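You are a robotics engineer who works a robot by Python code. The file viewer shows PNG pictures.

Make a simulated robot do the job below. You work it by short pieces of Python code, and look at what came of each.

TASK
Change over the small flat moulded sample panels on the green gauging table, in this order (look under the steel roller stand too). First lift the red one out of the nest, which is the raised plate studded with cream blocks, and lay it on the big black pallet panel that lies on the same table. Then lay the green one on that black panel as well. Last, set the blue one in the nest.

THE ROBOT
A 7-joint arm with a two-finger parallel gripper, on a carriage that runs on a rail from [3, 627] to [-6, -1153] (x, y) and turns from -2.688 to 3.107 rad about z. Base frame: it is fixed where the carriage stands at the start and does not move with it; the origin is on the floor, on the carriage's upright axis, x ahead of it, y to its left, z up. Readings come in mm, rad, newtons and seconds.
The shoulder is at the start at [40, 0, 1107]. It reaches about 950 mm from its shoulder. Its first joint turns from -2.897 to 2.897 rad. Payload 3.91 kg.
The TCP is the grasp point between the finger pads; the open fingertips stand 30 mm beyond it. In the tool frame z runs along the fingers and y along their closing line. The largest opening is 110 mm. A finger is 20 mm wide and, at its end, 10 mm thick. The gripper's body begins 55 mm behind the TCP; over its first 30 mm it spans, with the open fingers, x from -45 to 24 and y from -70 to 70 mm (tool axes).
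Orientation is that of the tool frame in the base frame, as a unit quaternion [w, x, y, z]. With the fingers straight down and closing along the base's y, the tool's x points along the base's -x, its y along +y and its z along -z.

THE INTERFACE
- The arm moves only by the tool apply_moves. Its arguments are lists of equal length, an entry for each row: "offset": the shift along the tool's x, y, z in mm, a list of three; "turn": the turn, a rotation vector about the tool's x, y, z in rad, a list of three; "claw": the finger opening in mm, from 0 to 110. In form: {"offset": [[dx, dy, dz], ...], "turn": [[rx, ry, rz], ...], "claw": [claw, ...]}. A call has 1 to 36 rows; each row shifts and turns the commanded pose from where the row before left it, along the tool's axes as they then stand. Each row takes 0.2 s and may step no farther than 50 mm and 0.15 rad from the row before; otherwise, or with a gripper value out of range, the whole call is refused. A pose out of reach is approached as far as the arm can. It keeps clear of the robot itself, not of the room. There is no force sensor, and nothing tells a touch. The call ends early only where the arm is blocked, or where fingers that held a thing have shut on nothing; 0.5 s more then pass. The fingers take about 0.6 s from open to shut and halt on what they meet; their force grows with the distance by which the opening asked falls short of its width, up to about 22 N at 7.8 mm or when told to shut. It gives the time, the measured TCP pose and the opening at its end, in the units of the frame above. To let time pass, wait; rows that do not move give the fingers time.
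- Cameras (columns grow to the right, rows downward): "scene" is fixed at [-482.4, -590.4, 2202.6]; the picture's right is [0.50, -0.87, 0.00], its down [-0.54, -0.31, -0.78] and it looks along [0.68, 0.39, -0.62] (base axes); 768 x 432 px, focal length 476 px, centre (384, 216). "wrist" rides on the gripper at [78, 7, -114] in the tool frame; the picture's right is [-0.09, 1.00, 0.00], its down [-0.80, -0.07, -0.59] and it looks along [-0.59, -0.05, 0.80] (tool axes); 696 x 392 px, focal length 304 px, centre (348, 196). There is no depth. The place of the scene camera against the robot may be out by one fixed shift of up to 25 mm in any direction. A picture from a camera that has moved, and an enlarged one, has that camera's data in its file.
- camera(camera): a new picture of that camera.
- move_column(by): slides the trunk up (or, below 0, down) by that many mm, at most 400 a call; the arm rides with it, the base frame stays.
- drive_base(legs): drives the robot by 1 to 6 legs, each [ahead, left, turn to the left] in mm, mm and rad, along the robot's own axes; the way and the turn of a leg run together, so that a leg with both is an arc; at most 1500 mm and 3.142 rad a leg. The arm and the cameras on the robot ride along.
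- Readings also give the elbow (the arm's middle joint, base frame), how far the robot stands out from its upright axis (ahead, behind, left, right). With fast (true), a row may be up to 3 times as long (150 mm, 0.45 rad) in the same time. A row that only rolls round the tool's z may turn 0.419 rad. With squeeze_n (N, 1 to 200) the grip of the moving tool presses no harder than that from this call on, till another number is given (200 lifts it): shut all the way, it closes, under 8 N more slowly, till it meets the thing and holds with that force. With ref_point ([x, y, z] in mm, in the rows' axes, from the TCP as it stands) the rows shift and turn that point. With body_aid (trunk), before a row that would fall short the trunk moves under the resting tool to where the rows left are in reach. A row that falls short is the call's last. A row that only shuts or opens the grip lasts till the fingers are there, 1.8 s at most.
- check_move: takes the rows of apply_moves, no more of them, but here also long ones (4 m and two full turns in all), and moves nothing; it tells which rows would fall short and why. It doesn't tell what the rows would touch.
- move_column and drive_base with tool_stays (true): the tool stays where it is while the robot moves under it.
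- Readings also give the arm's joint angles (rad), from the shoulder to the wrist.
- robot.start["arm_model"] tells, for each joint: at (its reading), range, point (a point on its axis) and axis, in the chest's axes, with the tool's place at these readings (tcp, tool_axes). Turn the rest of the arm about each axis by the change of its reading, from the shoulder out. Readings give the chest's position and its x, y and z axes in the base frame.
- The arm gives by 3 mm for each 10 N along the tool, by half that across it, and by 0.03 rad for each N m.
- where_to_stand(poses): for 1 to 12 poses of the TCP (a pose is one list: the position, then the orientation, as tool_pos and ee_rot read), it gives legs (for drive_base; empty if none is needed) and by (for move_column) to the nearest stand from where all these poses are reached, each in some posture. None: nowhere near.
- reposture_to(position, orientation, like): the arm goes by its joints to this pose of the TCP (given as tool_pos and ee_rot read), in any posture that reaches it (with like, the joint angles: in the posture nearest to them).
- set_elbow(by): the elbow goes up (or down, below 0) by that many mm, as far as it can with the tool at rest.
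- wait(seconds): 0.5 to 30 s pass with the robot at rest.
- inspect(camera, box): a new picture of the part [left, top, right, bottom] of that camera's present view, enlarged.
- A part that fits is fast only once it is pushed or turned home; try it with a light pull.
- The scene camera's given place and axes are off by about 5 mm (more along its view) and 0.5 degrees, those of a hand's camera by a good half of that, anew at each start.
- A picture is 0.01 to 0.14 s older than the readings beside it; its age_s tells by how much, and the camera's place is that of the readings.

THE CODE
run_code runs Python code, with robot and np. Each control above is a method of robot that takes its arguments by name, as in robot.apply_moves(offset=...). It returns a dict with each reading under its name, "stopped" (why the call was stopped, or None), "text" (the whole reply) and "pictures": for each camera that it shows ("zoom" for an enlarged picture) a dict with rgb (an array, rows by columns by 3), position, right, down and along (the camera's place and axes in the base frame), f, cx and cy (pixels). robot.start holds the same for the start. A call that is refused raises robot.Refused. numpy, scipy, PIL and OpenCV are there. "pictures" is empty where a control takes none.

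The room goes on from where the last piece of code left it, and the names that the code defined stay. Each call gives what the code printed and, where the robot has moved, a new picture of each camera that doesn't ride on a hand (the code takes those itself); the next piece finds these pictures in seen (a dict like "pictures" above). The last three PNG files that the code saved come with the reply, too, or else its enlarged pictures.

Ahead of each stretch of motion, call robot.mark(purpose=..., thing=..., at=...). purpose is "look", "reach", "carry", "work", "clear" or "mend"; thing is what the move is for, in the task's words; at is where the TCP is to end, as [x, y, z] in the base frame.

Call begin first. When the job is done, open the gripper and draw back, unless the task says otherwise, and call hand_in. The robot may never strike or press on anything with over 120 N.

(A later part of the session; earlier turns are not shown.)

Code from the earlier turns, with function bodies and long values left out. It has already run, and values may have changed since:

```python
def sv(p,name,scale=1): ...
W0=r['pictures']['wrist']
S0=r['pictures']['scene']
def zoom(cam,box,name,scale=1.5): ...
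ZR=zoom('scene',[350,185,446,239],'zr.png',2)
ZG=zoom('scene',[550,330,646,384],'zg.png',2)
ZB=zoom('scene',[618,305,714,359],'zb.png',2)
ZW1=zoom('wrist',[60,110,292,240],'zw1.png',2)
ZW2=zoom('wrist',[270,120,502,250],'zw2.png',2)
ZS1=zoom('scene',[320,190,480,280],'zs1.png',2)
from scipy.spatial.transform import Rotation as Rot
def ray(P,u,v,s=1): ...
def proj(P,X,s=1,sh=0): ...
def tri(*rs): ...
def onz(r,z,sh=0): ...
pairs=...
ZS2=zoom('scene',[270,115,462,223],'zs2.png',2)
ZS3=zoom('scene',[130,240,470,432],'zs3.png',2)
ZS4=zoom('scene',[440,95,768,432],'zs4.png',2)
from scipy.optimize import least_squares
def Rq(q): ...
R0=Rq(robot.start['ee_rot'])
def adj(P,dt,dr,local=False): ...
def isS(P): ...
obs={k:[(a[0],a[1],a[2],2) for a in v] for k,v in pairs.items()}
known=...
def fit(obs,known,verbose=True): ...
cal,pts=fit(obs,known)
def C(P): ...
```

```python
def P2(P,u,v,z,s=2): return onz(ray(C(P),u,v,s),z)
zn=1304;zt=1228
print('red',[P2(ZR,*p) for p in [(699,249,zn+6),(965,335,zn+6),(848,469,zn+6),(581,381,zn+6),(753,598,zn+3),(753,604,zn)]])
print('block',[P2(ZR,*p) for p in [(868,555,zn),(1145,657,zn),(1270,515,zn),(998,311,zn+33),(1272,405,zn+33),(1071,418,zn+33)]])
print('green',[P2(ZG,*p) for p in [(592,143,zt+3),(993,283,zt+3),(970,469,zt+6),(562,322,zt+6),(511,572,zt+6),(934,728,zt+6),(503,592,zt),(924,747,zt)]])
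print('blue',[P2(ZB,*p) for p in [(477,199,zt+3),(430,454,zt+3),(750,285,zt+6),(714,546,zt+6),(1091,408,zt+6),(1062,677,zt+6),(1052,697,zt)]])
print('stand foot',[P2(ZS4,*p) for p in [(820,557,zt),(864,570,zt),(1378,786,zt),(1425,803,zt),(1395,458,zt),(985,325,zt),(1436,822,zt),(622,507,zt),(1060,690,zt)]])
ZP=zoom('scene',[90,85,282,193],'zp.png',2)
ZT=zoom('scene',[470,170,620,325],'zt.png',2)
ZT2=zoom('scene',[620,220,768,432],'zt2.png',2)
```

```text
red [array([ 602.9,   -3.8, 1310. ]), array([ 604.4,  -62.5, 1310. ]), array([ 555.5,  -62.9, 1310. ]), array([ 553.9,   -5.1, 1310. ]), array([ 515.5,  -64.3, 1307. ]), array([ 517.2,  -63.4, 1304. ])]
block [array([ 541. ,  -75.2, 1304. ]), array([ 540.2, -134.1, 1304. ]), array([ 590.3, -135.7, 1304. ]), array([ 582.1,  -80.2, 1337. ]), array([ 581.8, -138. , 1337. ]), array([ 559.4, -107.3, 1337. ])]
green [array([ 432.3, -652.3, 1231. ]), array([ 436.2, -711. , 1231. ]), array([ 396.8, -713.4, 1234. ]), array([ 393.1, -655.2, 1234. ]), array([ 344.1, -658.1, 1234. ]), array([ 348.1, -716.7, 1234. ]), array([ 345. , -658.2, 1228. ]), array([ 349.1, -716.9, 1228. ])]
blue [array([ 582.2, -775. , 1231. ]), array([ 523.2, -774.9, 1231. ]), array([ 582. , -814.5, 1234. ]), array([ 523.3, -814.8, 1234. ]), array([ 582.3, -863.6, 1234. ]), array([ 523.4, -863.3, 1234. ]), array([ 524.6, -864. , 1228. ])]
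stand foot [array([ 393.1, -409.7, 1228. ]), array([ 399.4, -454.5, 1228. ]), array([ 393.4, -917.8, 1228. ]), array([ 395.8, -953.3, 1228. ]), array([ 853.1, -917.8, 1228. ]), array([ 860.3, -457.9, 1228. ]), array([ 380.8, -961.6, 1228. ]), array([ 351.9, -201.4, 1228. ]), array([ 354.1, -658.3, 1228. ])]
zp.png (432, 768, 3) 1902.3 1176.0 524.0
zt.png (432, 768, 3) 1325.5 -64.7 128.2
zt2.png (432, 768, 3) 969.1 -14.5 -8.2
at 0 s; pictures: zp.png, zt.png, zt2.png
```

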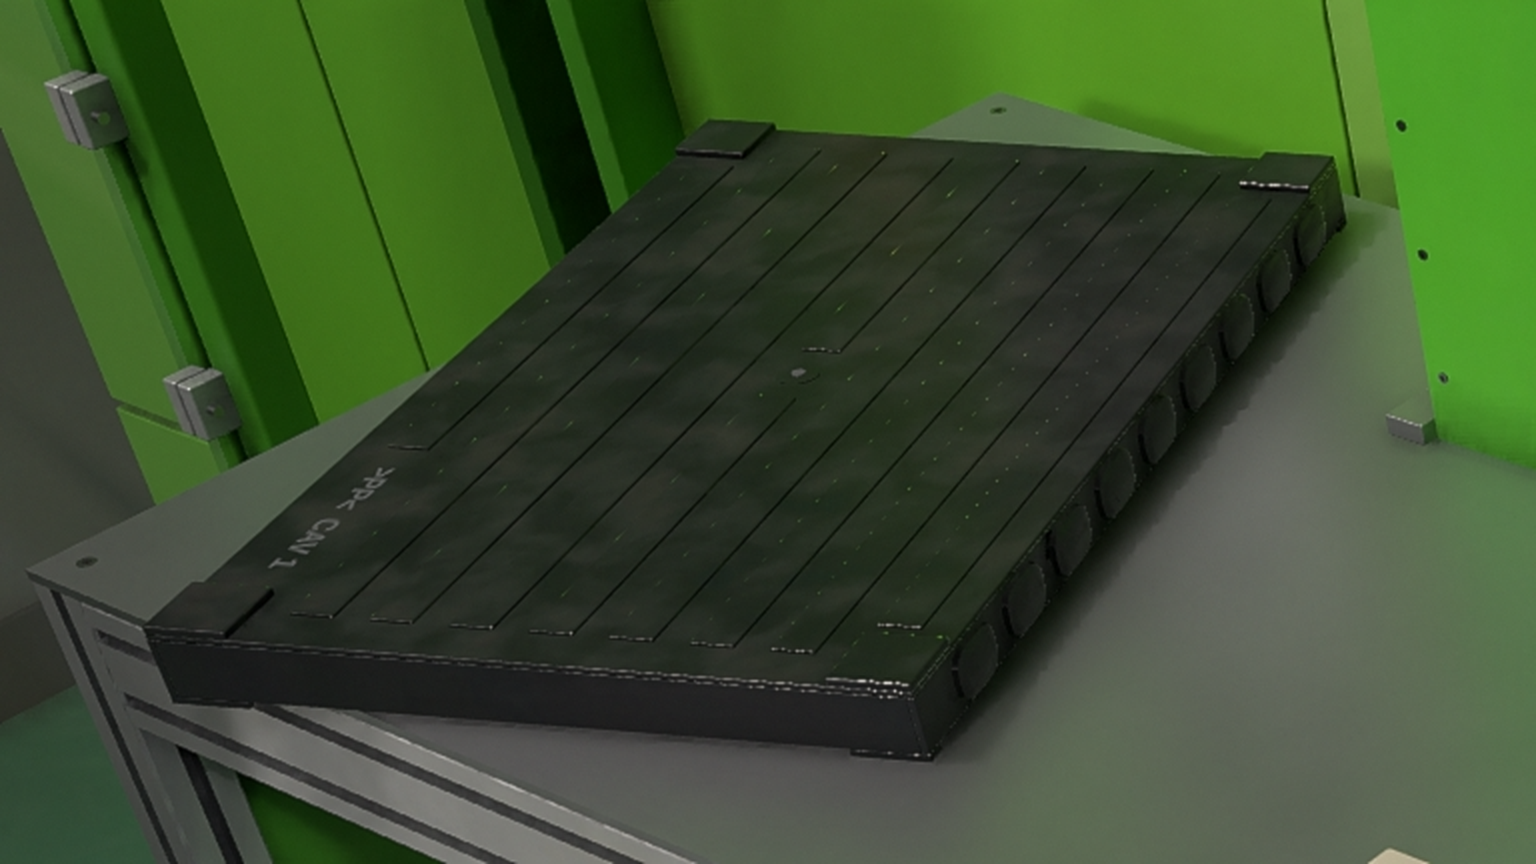

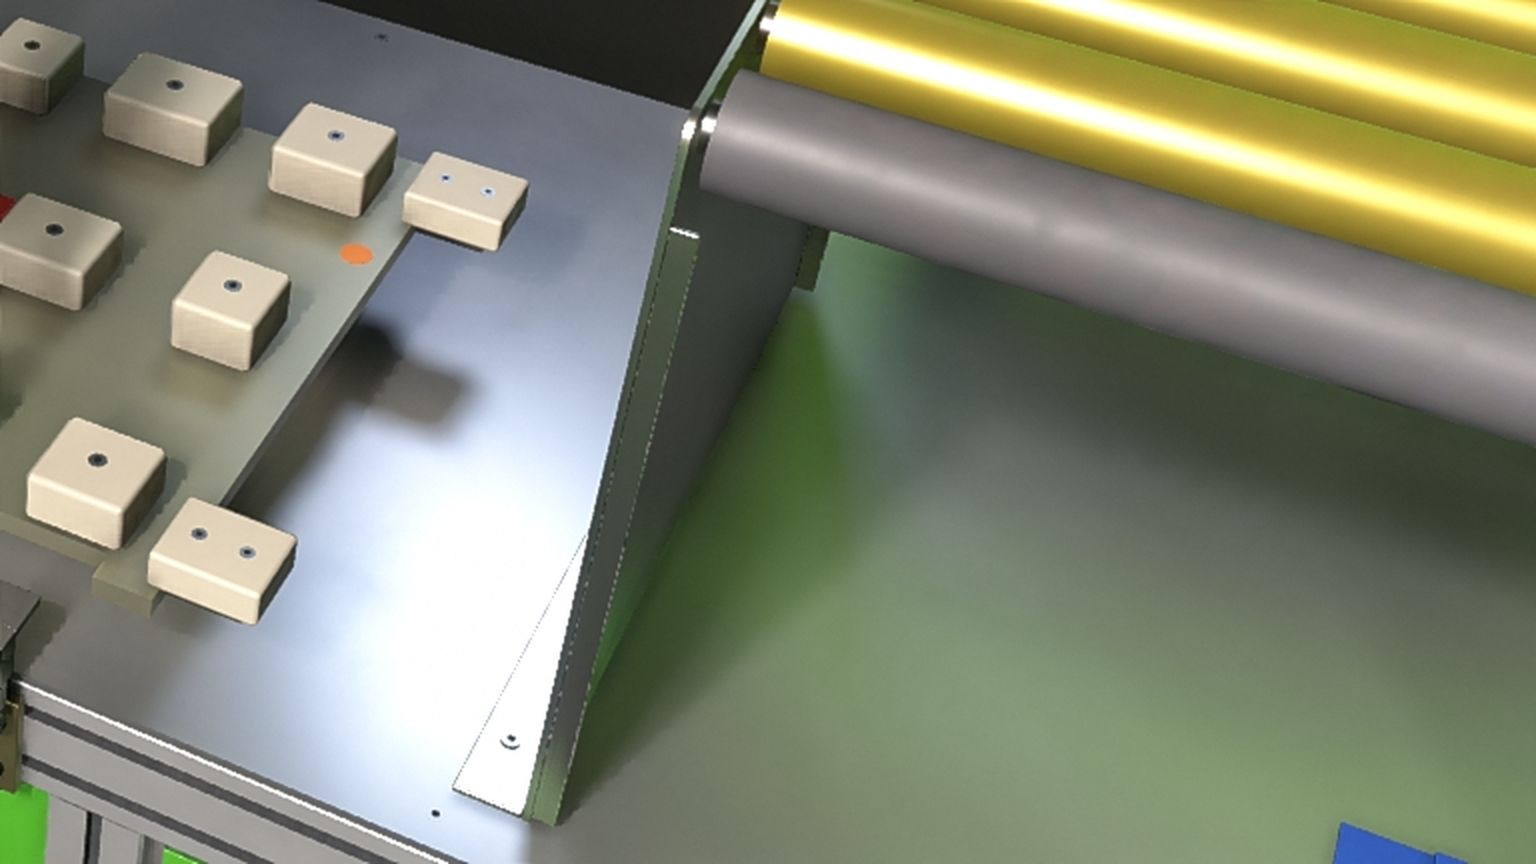

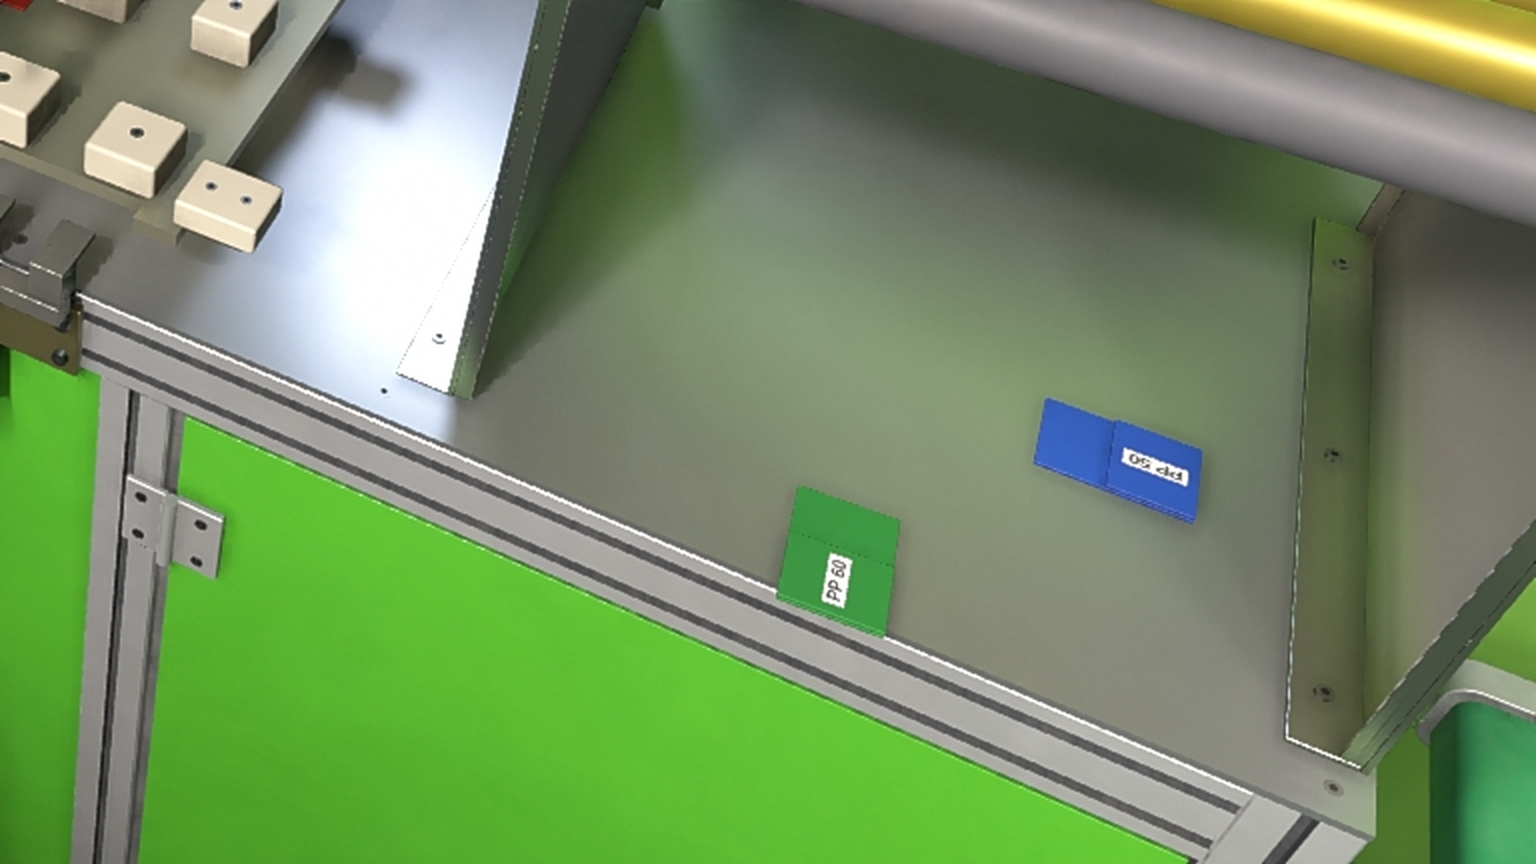

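```python
def ony(P,u,v,y,s=2):
    o,d=ray(C(P),u,v,s);return (o+d*(y-o[1])/d[1]).round(1)
print('wall foot',P2(ZT,528,817,zt),P2(ZT,557,826,zt),P2(ZT,795,288,zt))
for y in(-441,):
    print([ony(ZT,*p,y) for p in[(670,230),(686,122),(695,108),(756,0)]])
print('axle',ony(ZT,708,124,-448),ony(ZT,768,22,-448),'roller end',ony(ZT,738,72,-452),ony(ZT,702,187,-452))
print('far',ony(ZS4,1053,42,-441))
b=P2(ZP,935,762,zt);print('pallet foot',b)
for h in(35,40,45,50): print(h,proj(C(ZP),b+[0,0,h],2))
for h in (42,):
    print([P2(ZP,*p,zt+h) for p in[(912,690),(146,630),(709,124),(1333,160),(798,373)]])
print('table corner',P2(ZP,27,572,zt),P2(ZP,1000,93,zt))
print('bin',P2(S0,540,280,zt),P2(S0,632,305,zt))
```

```text
wall foot [ 396.8 -444.8 1228. ] [ 398.4 -458.3 1228. ] [ 855.5 -448.7 1228. ]
[array([ 428. , -441. , 1554.2]), array([ 406.6, -441. , 1620.5]), array([ 419.2, -441. , 1619.3]), array([ 502.3, -441. , 1622.2])]
axle [ 413.5 -448.  1617.8] [ 499.8 -448.  1615.3] roller end [ 428.1 -452.  1634.5] [ 409.3 -452.  1591.9]
far [ 903.9 -441.  1597.3]
pallet foot [ 465.8  702.5 1228. ]
35 [916.86158823 697.49169493]
40 [914.27950069 688.17179086]
45 [911.68808012 678.81819974]
50 [909.08727583 669.43073858]
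[array([ 462.3,  699.7, 1270. ]), array([ 321.3, 1043.1, 1270. ]), array([ 828.8, 1250.3, 1270. ]), array([ 972.6,  909.3, 1270. ]), array([ 645.6,  975.3, 1270. ])]
table corner [ 361.1 1214.7 1228. ] [1006.  1214.8 1228. ]
bin [ 811.9  700.6 1228. ] [ 826.4  474.9 1228. ]
at 0 s; pictures: none, as the robot has not moved
```

```python
F1=zoom('wrist',[180,135,296,200],'f1.png',2)
F2=zoom('wrist',[420,115,536,180],'f2.png',2)
F3=zoom('scene',[325,195,397,235],'f3.png',2)
print('cabinet',P2(S0,328,765,0),P2(S0,230,860,0))
```

```text
f1.png (392, 696, 3) 1822.4 1008.0 367.0
f2.png (392, 696, 3) 1822.4 -432.0 487.0
f3.png (432, 768, 3) 5072.8 629.3 226.7
cabinet [ 176.9 1102.     0. ] [-113.1 1097.5    0. ]
at 0 s; pictures: f1.png, f2.png, f3.png
```

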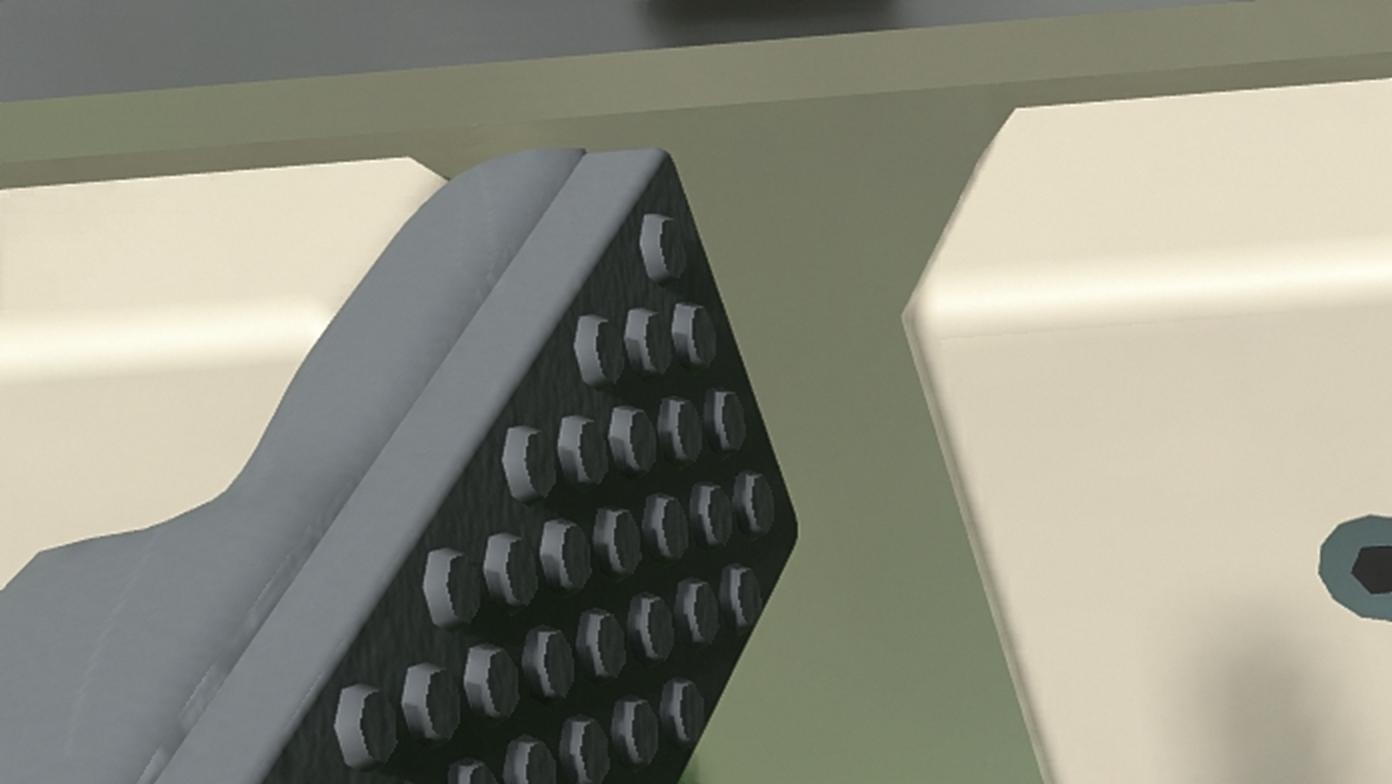

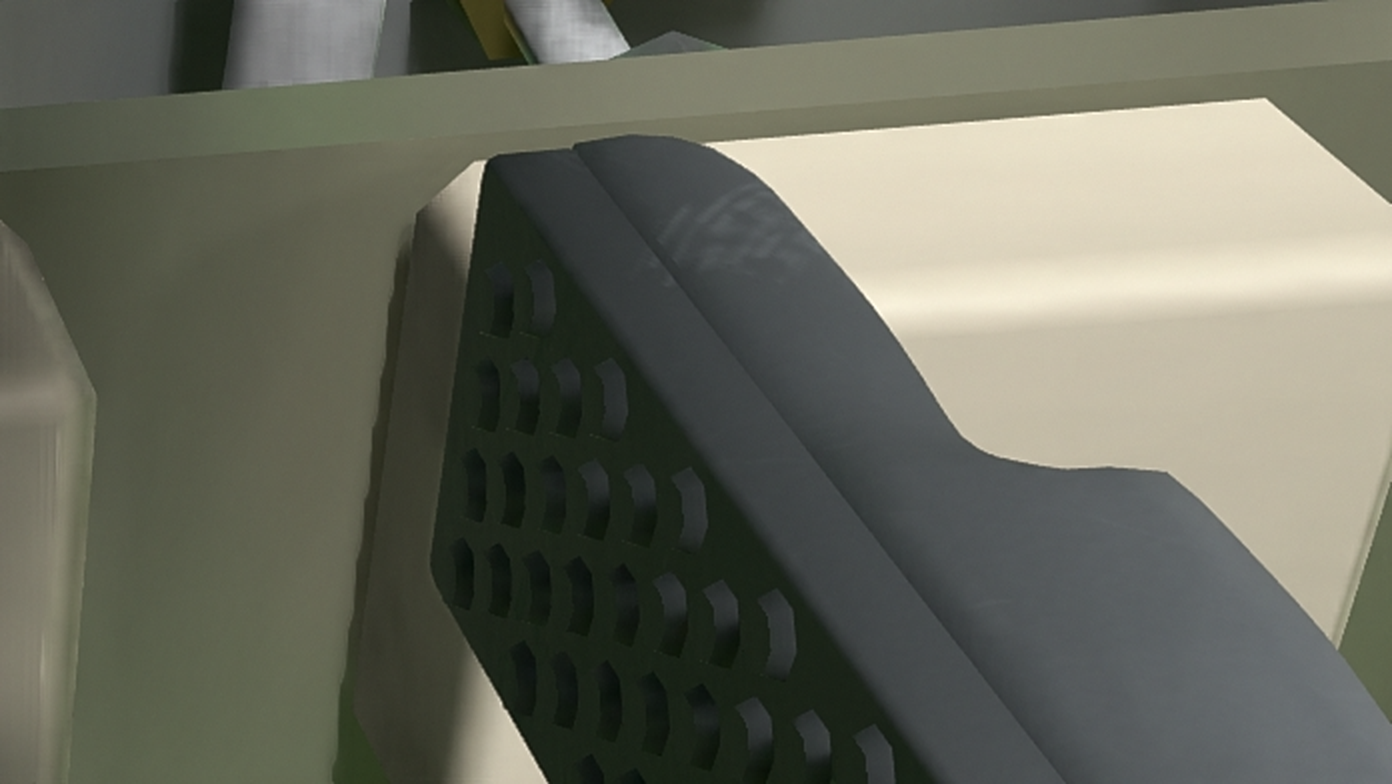

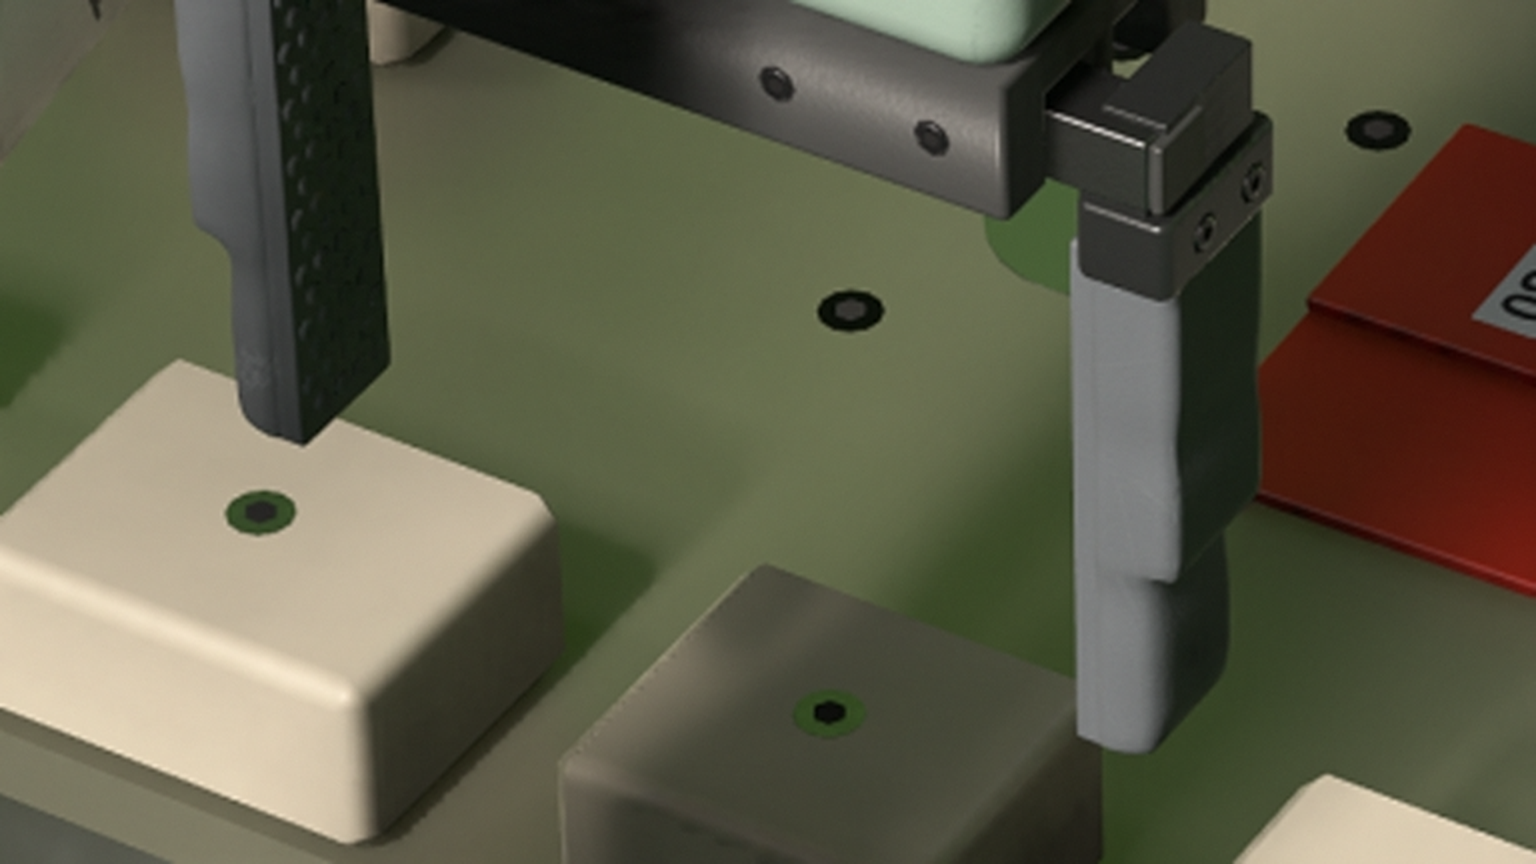

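```python
p0=np.array([337.3,-49.3,1461.5])
# finger corner observations: (pose p, R, opening, sx, sy, picture,u,v,s)
fing=[(p0,R0,110.2,1,-1,F1,670,148,2),(p0,R0,110.2,-1,-1,F1,799,535,2),(p0,R0,110.2,1,1,F2,485,156,2),(p0,R0,110.2,-1,1,F2,428,578,2),
(p0,R0,110.2,1,1,F3,303,446,2),(p0,R0,110.2,-1,1,F3,391,364,2),(p0,R0,110.2,1,-1,F3,1078,737,2)]
known=known[6:] if len(known)>3 else known
def fit(obs,known,fing,verbose=True,extra=None):
    names=list(obs)
    X0=[tri(*[ray(*o) for o in obs[n]])[0] for n in names]
    N=14
    def cam(P,x): return adj(P,x[0:3],x[3:6]) if isS(P) else adj(P,x[6:9],x[9:12],True)
    def res(x):
        cache={}
        def cm(P):
            if id(P) not in cache: cache[id(P)]=cam(P,x)
            return cache[id(P)]
        r=list(x[0:3]/15)+list(x[3:6]/0.007)+list(x[6:9]/[2.5,2.5,6])+list(x[9:12]/0.005)+[(x[12]-.7)/.5,(x[13])/.5]
        for i,n in enumerate(names):
            X=x[N+3*i:N+3+3*i]
            for P,u,v,s in obs[n]:
                Q=cm(P);dist=np.linalg.norm(X-Q['position'])
                e=(proj(Q,X,s)-[u,v])/s/P['f']*dist
                r+=list(e/np.hypot(0.4,0.7*dist/P['f']))
        for X,(P,u,v,s),sg in known:
            Q=cm(P);dist=np.linalg.norm(X-Q['position'])
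            r+=list((proj(Q,X,s)-[u,v])/s/P['f']*dist/sg)
        for p,R,w,sx,sy,P,u,v,s in fing:
            X=p+R@[sx*(10+x[13]),sy*(w/2+x[12]),30]
            Q=cm(P);dist=np.linalg.norm(X-Q['position'])
            r+=list((proj(Q,X,s)-[u,v])/s/P['f']*dist/(.5 if isS(P) else .3))
        if extra: r+=list(extra({n:x[N+3*i:N+3+3*i] for i,n in enumerate(names)}))
        return np.array(r)
    sol=least_squares(res,np.r_[np.zeros(N),np.ravel(X0)],x_scale=np.r_[[1]*3,[.001]*3,[1]*3,[.001]*3,1,1,[1]*(3*len(names))],loss='soft_l1')
    x=sol.x
    if verbose:
        print('scene',x[:3].round(1),np.degrees(x[3:6]).round(2),'wrist',x[6:9].round(1),np.degrees(x[9:12]).round(2),'fing',x[12:14].round(2),'cost',sol.cost)
        f=res(x);j=N
        for i,n in enumerate(names):
            m=2*len(obs[n]);print(n,x[N+3*i:N+3+3*i].round(1),f[j:j+m].round(1));j+=m
        print(f[j:].round(1))
    return x[:12],{n:x[N+3*i:N+3+3*i] for i,n in enumerate(names)}
obs.pop('tab3',None);obs.pop('bolt',None)
cal,pts=fit(obs,known,fing)
print('cam in tool',R0.T@(W0['position']-np.array(robot.start['tool_pos'])))
```

```text
scene [19.5  7.2  6.8] [-0.04 -0.04  0.11] wrist [-0.4 -1.6  8.5] [0.12 0.01 0.17] fing [ 0.57 -0.24] cost 3.682409124746849
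scrA [ 401.5 -292.7 1319.6] [ 0.  -0.1  0.1 -0.1]
scrB [ 401.5 -267.8 1319.7] [ 0.  -0.1  0.1 -0.1]
scrC [ 414.4 -105.5 1333.7] [ 0.  -0.1  0.1 -0.1]
scrD [ 415.3  -12.6 1333.1] [-0.   0.1 -0.1  0. ]
redc [ 521.5  -63.8 1300. ] [-0.   0.1 -0.   0.1]
tab1 [ 369.4 -228.1 1299.6] [-0.1  0.4 -0.4  0.5]
tab2 [ 369.1 -259.6 1299.5] [ 0.  -0.1  0.1 -0.1]
tscr [ 381.2 -407.4 1220.9] [-0.  0. -0.  0.]
fscr [ 437.5 -423.9 1226.4] [ 0.  -0.1  0.3 -0.5]
[ 0.  -0.1 -0.1 -0.9 -0.1 -0.7 -0.4 -0.2  0.4  0.1  0.   0.2 -0.  -0.2
 -0.1  0.5 -0.1 -0.1  0.3  0. ]
cam in tool [  78.7           7.36838503 -115.81496839]
at 0 s; pictures: none, as the robot has not moved
```

```python
from scipy.spatial.transform import Slerp
zn=1300;zt=1221
red=[P2(ZR,*p) for p in [(699,249,zn+6),(965,335,zn+6),(848,469,zn+6),(581,381,zn+6),(753,598,zn+3)]];print(red)
print('green',[P2(ZG,*p) for p in [(592,143,zt+3),(993,283,zt+3),(970,469,zt+6),(562,322,zt+6),(511,572,zt+6),(934,728,zt+6)]])
print('blue',[P2(ZB,*p) for p in [(477,199,zt+3),(430,454,zt+3),(750,285,zt+6),(714,546,zt+6),(1091,408,zt+6),(1062,677,zt+6)]])
RD=np.diag([-1.,1,-1])
def Ry(deg): return Rot.from_euler('z',deg,degrees=True).as_matrix()@RD
st={'p':np.array(robot.start['tool_pos']),'R':R0,'w':110,'r':robot.start}
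def upd(r,show=True):
    st['p']=np.array(r['tool_pos'],float);st['R']=Rq(r['ee_rot']);st['r']=r
    if show:
        print(r['text']); print('rpy',Rot.from_matrix(st['R']@RD.T).as_euler('xyz',degrees=True).round(2))
def rounded(P,rad):
    P=[np.array(p,float) for p in P];out=[P[0]]
    for i in range(1,len(P)-1):
        a,b,c=P[i-1:i+2];r_=rad[i-1] if np.ndim(rad) else rad
        la,lc=np.linalg.norm(a-b),np.linalg.norm(c-b)
        A=b+(a-b)/la*min(r_,la*(.8 if i==1 else .5));B=b+(c-b)/lc*min(r_,lc*(.8 if i==len(P)-2 else .5))
        out+=[(1-t)**2*A+2*t*(1-t)*b+t*t*B for t in np.linspace(0,1,15)]
    out.append(P[-1]);return np.array(out)
def ease(t,a=.25):
    t=np.clip(t,0,1);v=1/(1-a)
    return np.where(t<a,v*t*t/(2*a),np.where(t>1-a,1-v*(1-t)**2/(2*a),v*(t-a/2)))
def plan(way,R1=None,w1=None,step=35,rad=30,rspan=(0,1),wspan=(0,1),n=None,p=None,R=None,w=None):
    p=st['p'] if p is None else np.array(p,float);R=st['R'] if R is None else R;w=st['w'] if w is None else w
    R1=R if R1 is None else R1;w1=w if w1 is None else w1
    Q=rounded([p]+list(way),rad);s=np.r_[0,np.cumsum(np.linalg.norm(np.diff(Q,axis=0),axis=1))]
    rv=Rot.from_matrix(R.T@R1).as_rotvec()
    if n is None:n=int(np.ceil(max(3,s[-1]/step/.75,np.linalg.norm(rv)/.145/.75/(rspan[1]-rspan[0]))))
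    off=[];tr=[];cl=[];pp=p;Rp=R;poses=[]
    for i in range(1,n+1):
        t=i/n;q=np.array([np.interp(ease(t)*s[-1],s,Q[:,k]) for k in range(3)])
        Ri=R@Rot.from_rotvec(rv*float(ease((t-rspan[0])/(rspan[1]-rspan[0])))).as_matrix()
        off.append((Rp.T@(q-pp)).tolist());tr.append(Rot.from_matrix(Rp.T@Ri).as_rotvec().tolist())
        cl.append(float(w+(w1-w)*np.clip((t-wspan[0])/(wspan[1]-wspan[0]),0,1)));pp=q;Rp=Ri;poses.append(q.round(0))
    plan.poses=poses
    return dict(offset=off,turn=tr,claw=cl)
def go(m,**k):
    r=robot.apply_moves(**m,**k);st['w']=m['claw'][-1];upd(r);return r
m=plan([[520,-37,1415],[563,-34,1380]],Ry(-90),rad=60)
print(len(m['claw']),robot.check_move(**m)['text'])
```

```text
[array([ 606. ,   -5.1, 1306. ]), array([ 607.4,  -63.9, 1306. ]), array([ 558.5,  -64. , 1306. ]), array([ 557.,   -6., 1306.]), array([ 518.4,  -65.3, 1303. ])]
green [array([ 436.1, -655.9, 1224. ]), array([ 439.9, -715.1, 1224. ]), array([ 400.3, -717.4, 1227. ]), array([ 396.7, -658.6, 1227. ]), array([ 347.4, -661.4, 1227. ]), array([ 351.3, -720.6, 1227. ])]
blue [array([ 586.6, -780.1, 1224. ]), array([ 527.3, -779.9, 1224. ]), array([ 586.4, -820. , 1227. ]), array([ 527.4, -820.1, 1227. ]), array([ 586.6, -869.5, 1227. ]), array([ 527.3, -869. , 1227. ])]
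15 every row is in reach
at 0 s; pictures: scene
```

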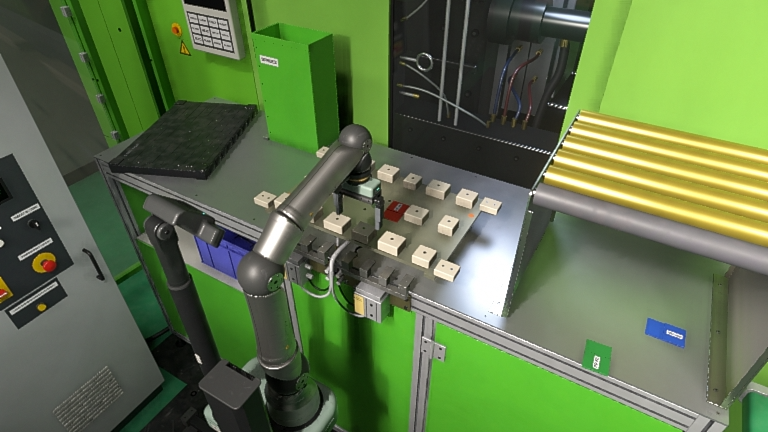

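```python
robot.mark(purpose='reach',thing='red sample panel',at=[562,-35,1331])
m=plan([[550,-36,1410],[562,-35,1362]],Ry(-89),w1=104,rad=60,rspan=(0,.95))
print(robot.check_move(**m)['text'])
r=go(m)
def wcam(name):
    P=robot.camera(camera='wrist')['pictures']['wrist'];sv(P,name,2);return P
W1=wcam('w1.png'); pose1=(st['p'].copy(),st['R'].copy(),r['grip_width'])
W1z=zoom('wrist',[190,40,520,226],'w1z.png',2)
S1z=zoom('scene',[350,180,446,234],'s1z.png',2)
```

```text
every row is in reach
time_s: 3.7
tool_pos: [561.8, -34.7, 1363.1]
ee_rot: [-0.001, 0.702, 0.713, 0.001]
grip_width: 104.0
joint angles: [-0.009, 0.405, -0.133, 0.918, 0.058, 1.824, 1.457]
elbow: [224.2, -1.1, 1442.5]
joints allow a turn about the tool's z of: [1.571, -4.712]
trunk travel left (down, up): [-552.0, 38.0]
robot x, y, heading: [1.7, -1.6, -0.002]
stands out: [629.0, 209.0, 837.0, 1364.0]
chest position: [0.5, -0.4, 1106.7]
chest axes: [[1.0, 0.0, 0.0001], [0.0, 1.0, 0.0], [-0.0001, 0.0, 1.0]]
rpy [  0.     0.16 -89.11]
w1z.png (392, 696, 3) 640.1 333.2 328.8
s1z.png (432, 768, 3) 3804.6 272.0 288.0
at 4 s; pictures: scene, w1.png, w1z.png, s1z.png
```

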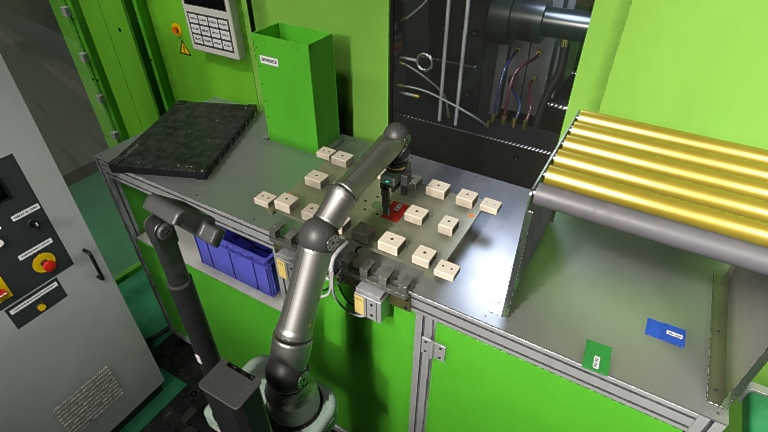

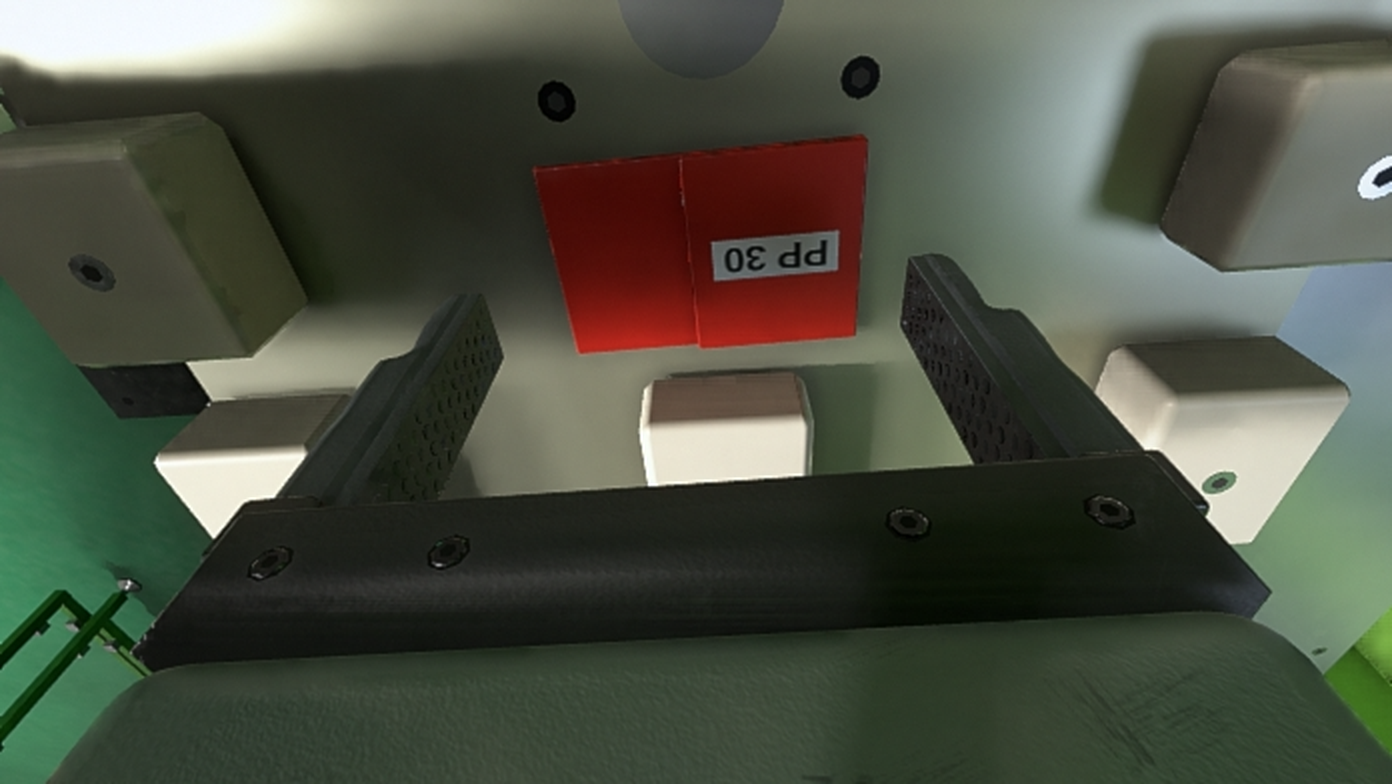

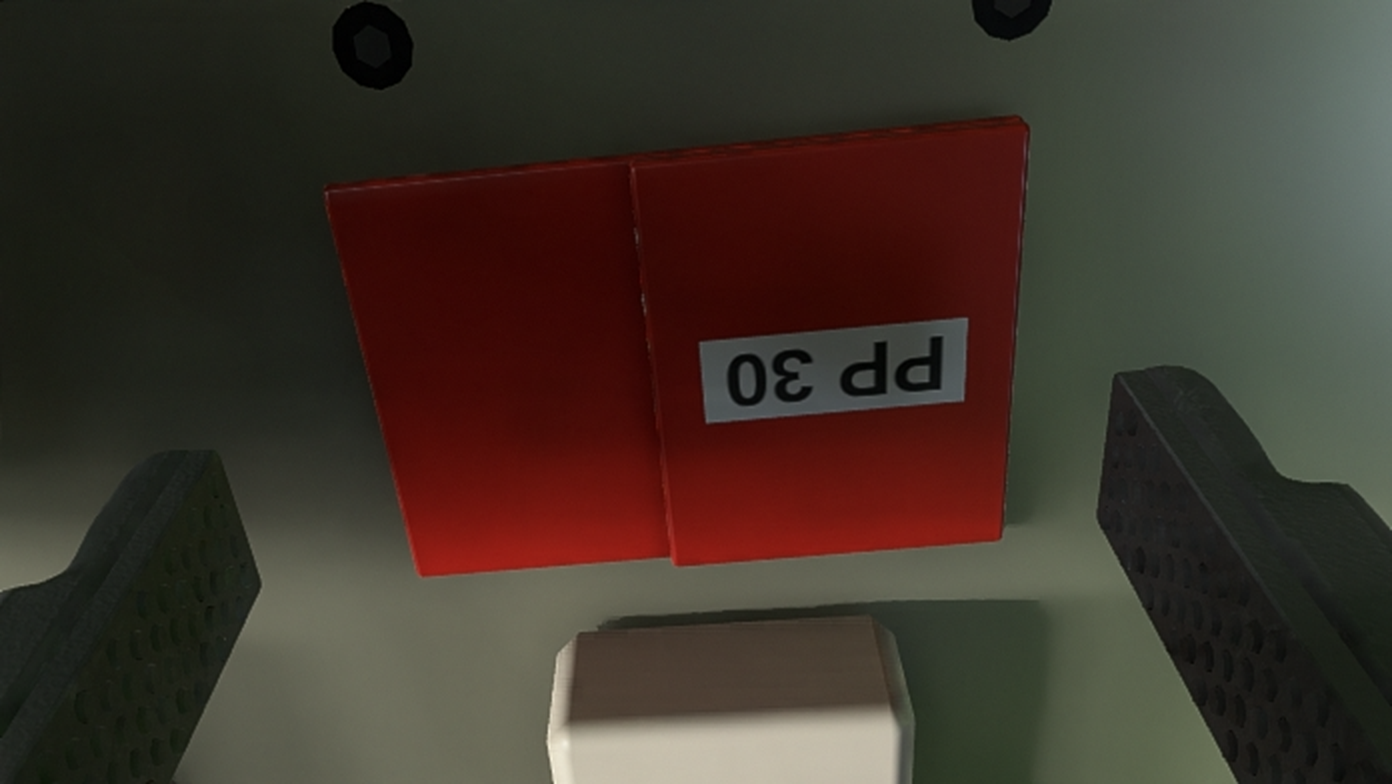

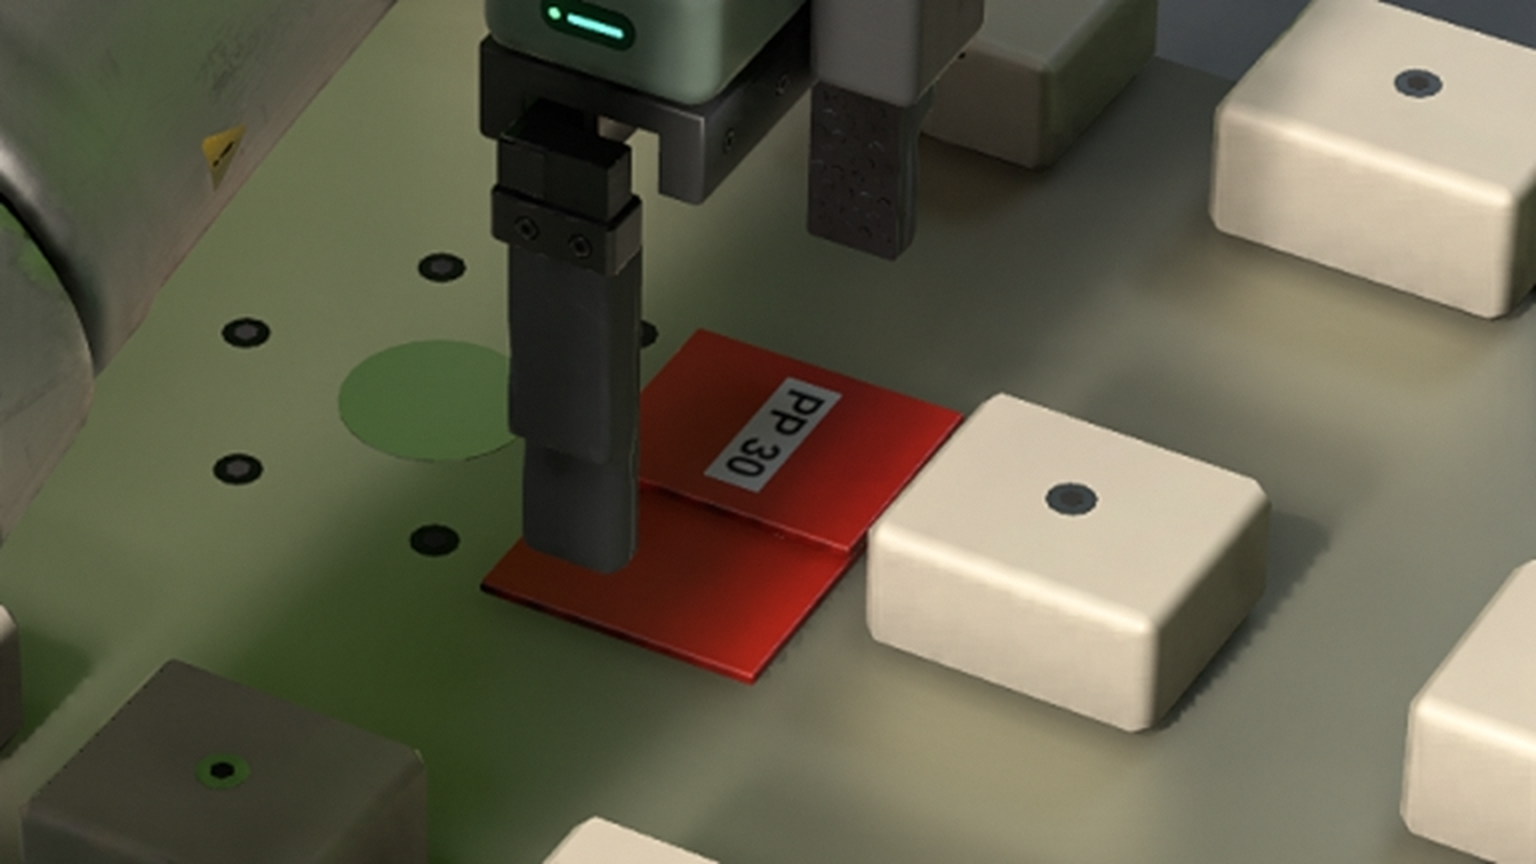

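```python
obs['boltA']=[(W1z,372,45,2),(S1z,434,540,2)]
obs['boltB']=[(W1,860,77,2),(ZR,633,254,2)]
obs['scrD'].append((W1,92,273,2))
obs['scrE']=[(W1,1219,482,2),(S1z,1417,83,2)]
obs['lab1']=[(W1z,698,341,2),(S1z,704,475,2)]
obs['lab2']=[(W1z,968,317,2),(S1z,788,377,2)]
obs['lab3']=[(W1z,964,401,2),(S1z,842,394,2)]
obs['lab4']=[(W1z,707,424,2),(S1z,759,493,2)]
obs['r1']=[(W1z,1030,127,2),(S1z,699,328,2)]
obs['r2']=[(W1z,420,577,2),(S1z,753,677,2)]
obs['r3']=[(W1z,324,192,2),(S1z,480,583,2)]
p1,R1,w1=pose1
fing+=[(p1,R1,w1,1,-1,W1z,217,450,2),(p1,R1,w1,-1,-1,W1z,262,585,2),(p1,R1,w1,1,1,W1z,1114,373,2),(p1,R1,w1,-1,1,W1z,1096,520,2),(p1,R1,w1,1,1,S1z,807,232,2),(p1,R1,w1,-1,1,S1z,894,261,2)]
cal,pts=fit(obs,known,fing)
print('cam in tool',R1.T@(W1['position']-p1))
```

```text
scene [15.3  3.6  4.6] [ 0.05 -0.26  0.18] wrist [-0.1 -1.5  6.2] [ 0.03 -0.12  0.22] fing [ 0.88 -0.21] cost 12.147468575745053
scrA [ 400.5 -293.7 1321.4] [ 0.  -0.1  0.1 -0.2]
scrB [ 400.5 -268.8 1321.4] [ 0.  -0.1  0.1 -0.1]
scrC [ 414.  -106.  1334.9] [ 0.  -0.1  0.1 -0.1]
scrD [ 415.5  -12.7 1333.6] [-0.1  0.2  0.2  0.2 -0.2 -0.2]
redc [ 520.7  -64.3 1302.1] [-0.  0. -0.  0.]
tab1 [ 368.5 -229.  1301. ] [-0.1  0.5 -0.5  0.6]
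tab2 [ 368.1 -260.5 1301. ] [ 0.  -0.1  0.1 -0.1]
tscr [ 380.  -408.3 1223. ] [-0.   0.1 -0.1  0.1]
fscr [ 436.2 -424.8 1228.8] [ 0.  -0.1  0.2 -0.4]
boltA [ 529.3   10.8 1300. ] [-0. -0.  0. -0.]
boltB [ 607.    10.5 1300.1] [ 0.1  0.1 -0.1  0. ]
scrE [ 720.4 -107.  1334. ] [ 0.1  0.1 -0.1  0.2]
lab1 [ 566.9  -27.9 1305.8] [ 0.2  0.2 -0.3  0.1]
lab2 [ 602.9  -27.1 1306.1] [-0. -0.  0. -0.]
lab3 [ 603.   -39.1 1306.3] [-0. -0.  0. -0.]
lab4 [ 567.3  -40.1 1305.9] [-0.  -0.   0.1 -0. ]
r1 [ 609.1   -3.5 1305.5] [-0.  -0.   0.1 -0. ]
r2 [ 521.1  -64.3 1302.3] [-0.3 -0.3  0.4 -0.1]
r3 [ 519.9   -5.3 1302.3] [-0.3 -0.3  0.6 -0. ]
[ 0.2 -0.  -0.  -1.6 -0.2 -0.9  1.9  0.3  2.5 -0.3 -1.7  0.5 -1.5 -0.7
 -0.4  0.5 -0.3 -0.   0.5  0.1 -1.  -0.4 -0.6  0.7  1.2 -0.2  1.2  0.2
 -0.6 -0.2  0.1 -0.3]
cam in tool [  77.31297475    7.50038355 -113.18174845]
at 4 s; pictures: none, as the robot has not moved
```

```python
r=go(plan([[564.5,-34,1330.5]],Ry(-89),n=5))
W2=wcam('w2.png');print(W2['position'],st['R'].T@(W2['position']-st['p']))
W2z=zoom('wrist',[190,60,520,246],'w2z.png',2)
S2z=zoom('scene',[350,180,446,234],'s2z.png',2)
```

```text
time_s: 5.0
tool_pos: [564.1, -33.1, 1331.1]
ee_rot: [-0.002, 0.702, 0.713, 0.0]
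grip_width: 104.0
joint angles: [-0.019, 0.377, -0.133, 1.054, 0.054, 1.716, 1.457]
elbow: [216.7, -1.7, 1446.7]
joints allow a turn about the tool's z of: [1.571, -4.712]
trunk travel left (down, up): [-552.0, 38.0]
robot x, y, heading: [1.7, -1.6, -0.002]
stands out: [631.0, 209.0, 837.0, 1364.0]
chest position: [0.5, -0.4, 1106.7]
chest axes: [[1.0, 0.0, 0.0], [0.0, 1.0, 0.0], [0.0, 0.0, 1.0]]
rpy [ -0.16   0.16 -89.11]
[ 569.5   44.3 1444.5] [  77.62944235    6.28489688 -113.19739287]
w2z.png (392, 696, 3) 640.1 333.2 286.6
s2z.png (432, 768, 3) 3804.6 272.0 288.0
at 5 s; pictures: scene, w2.png, w2z.png, s2z.png
```

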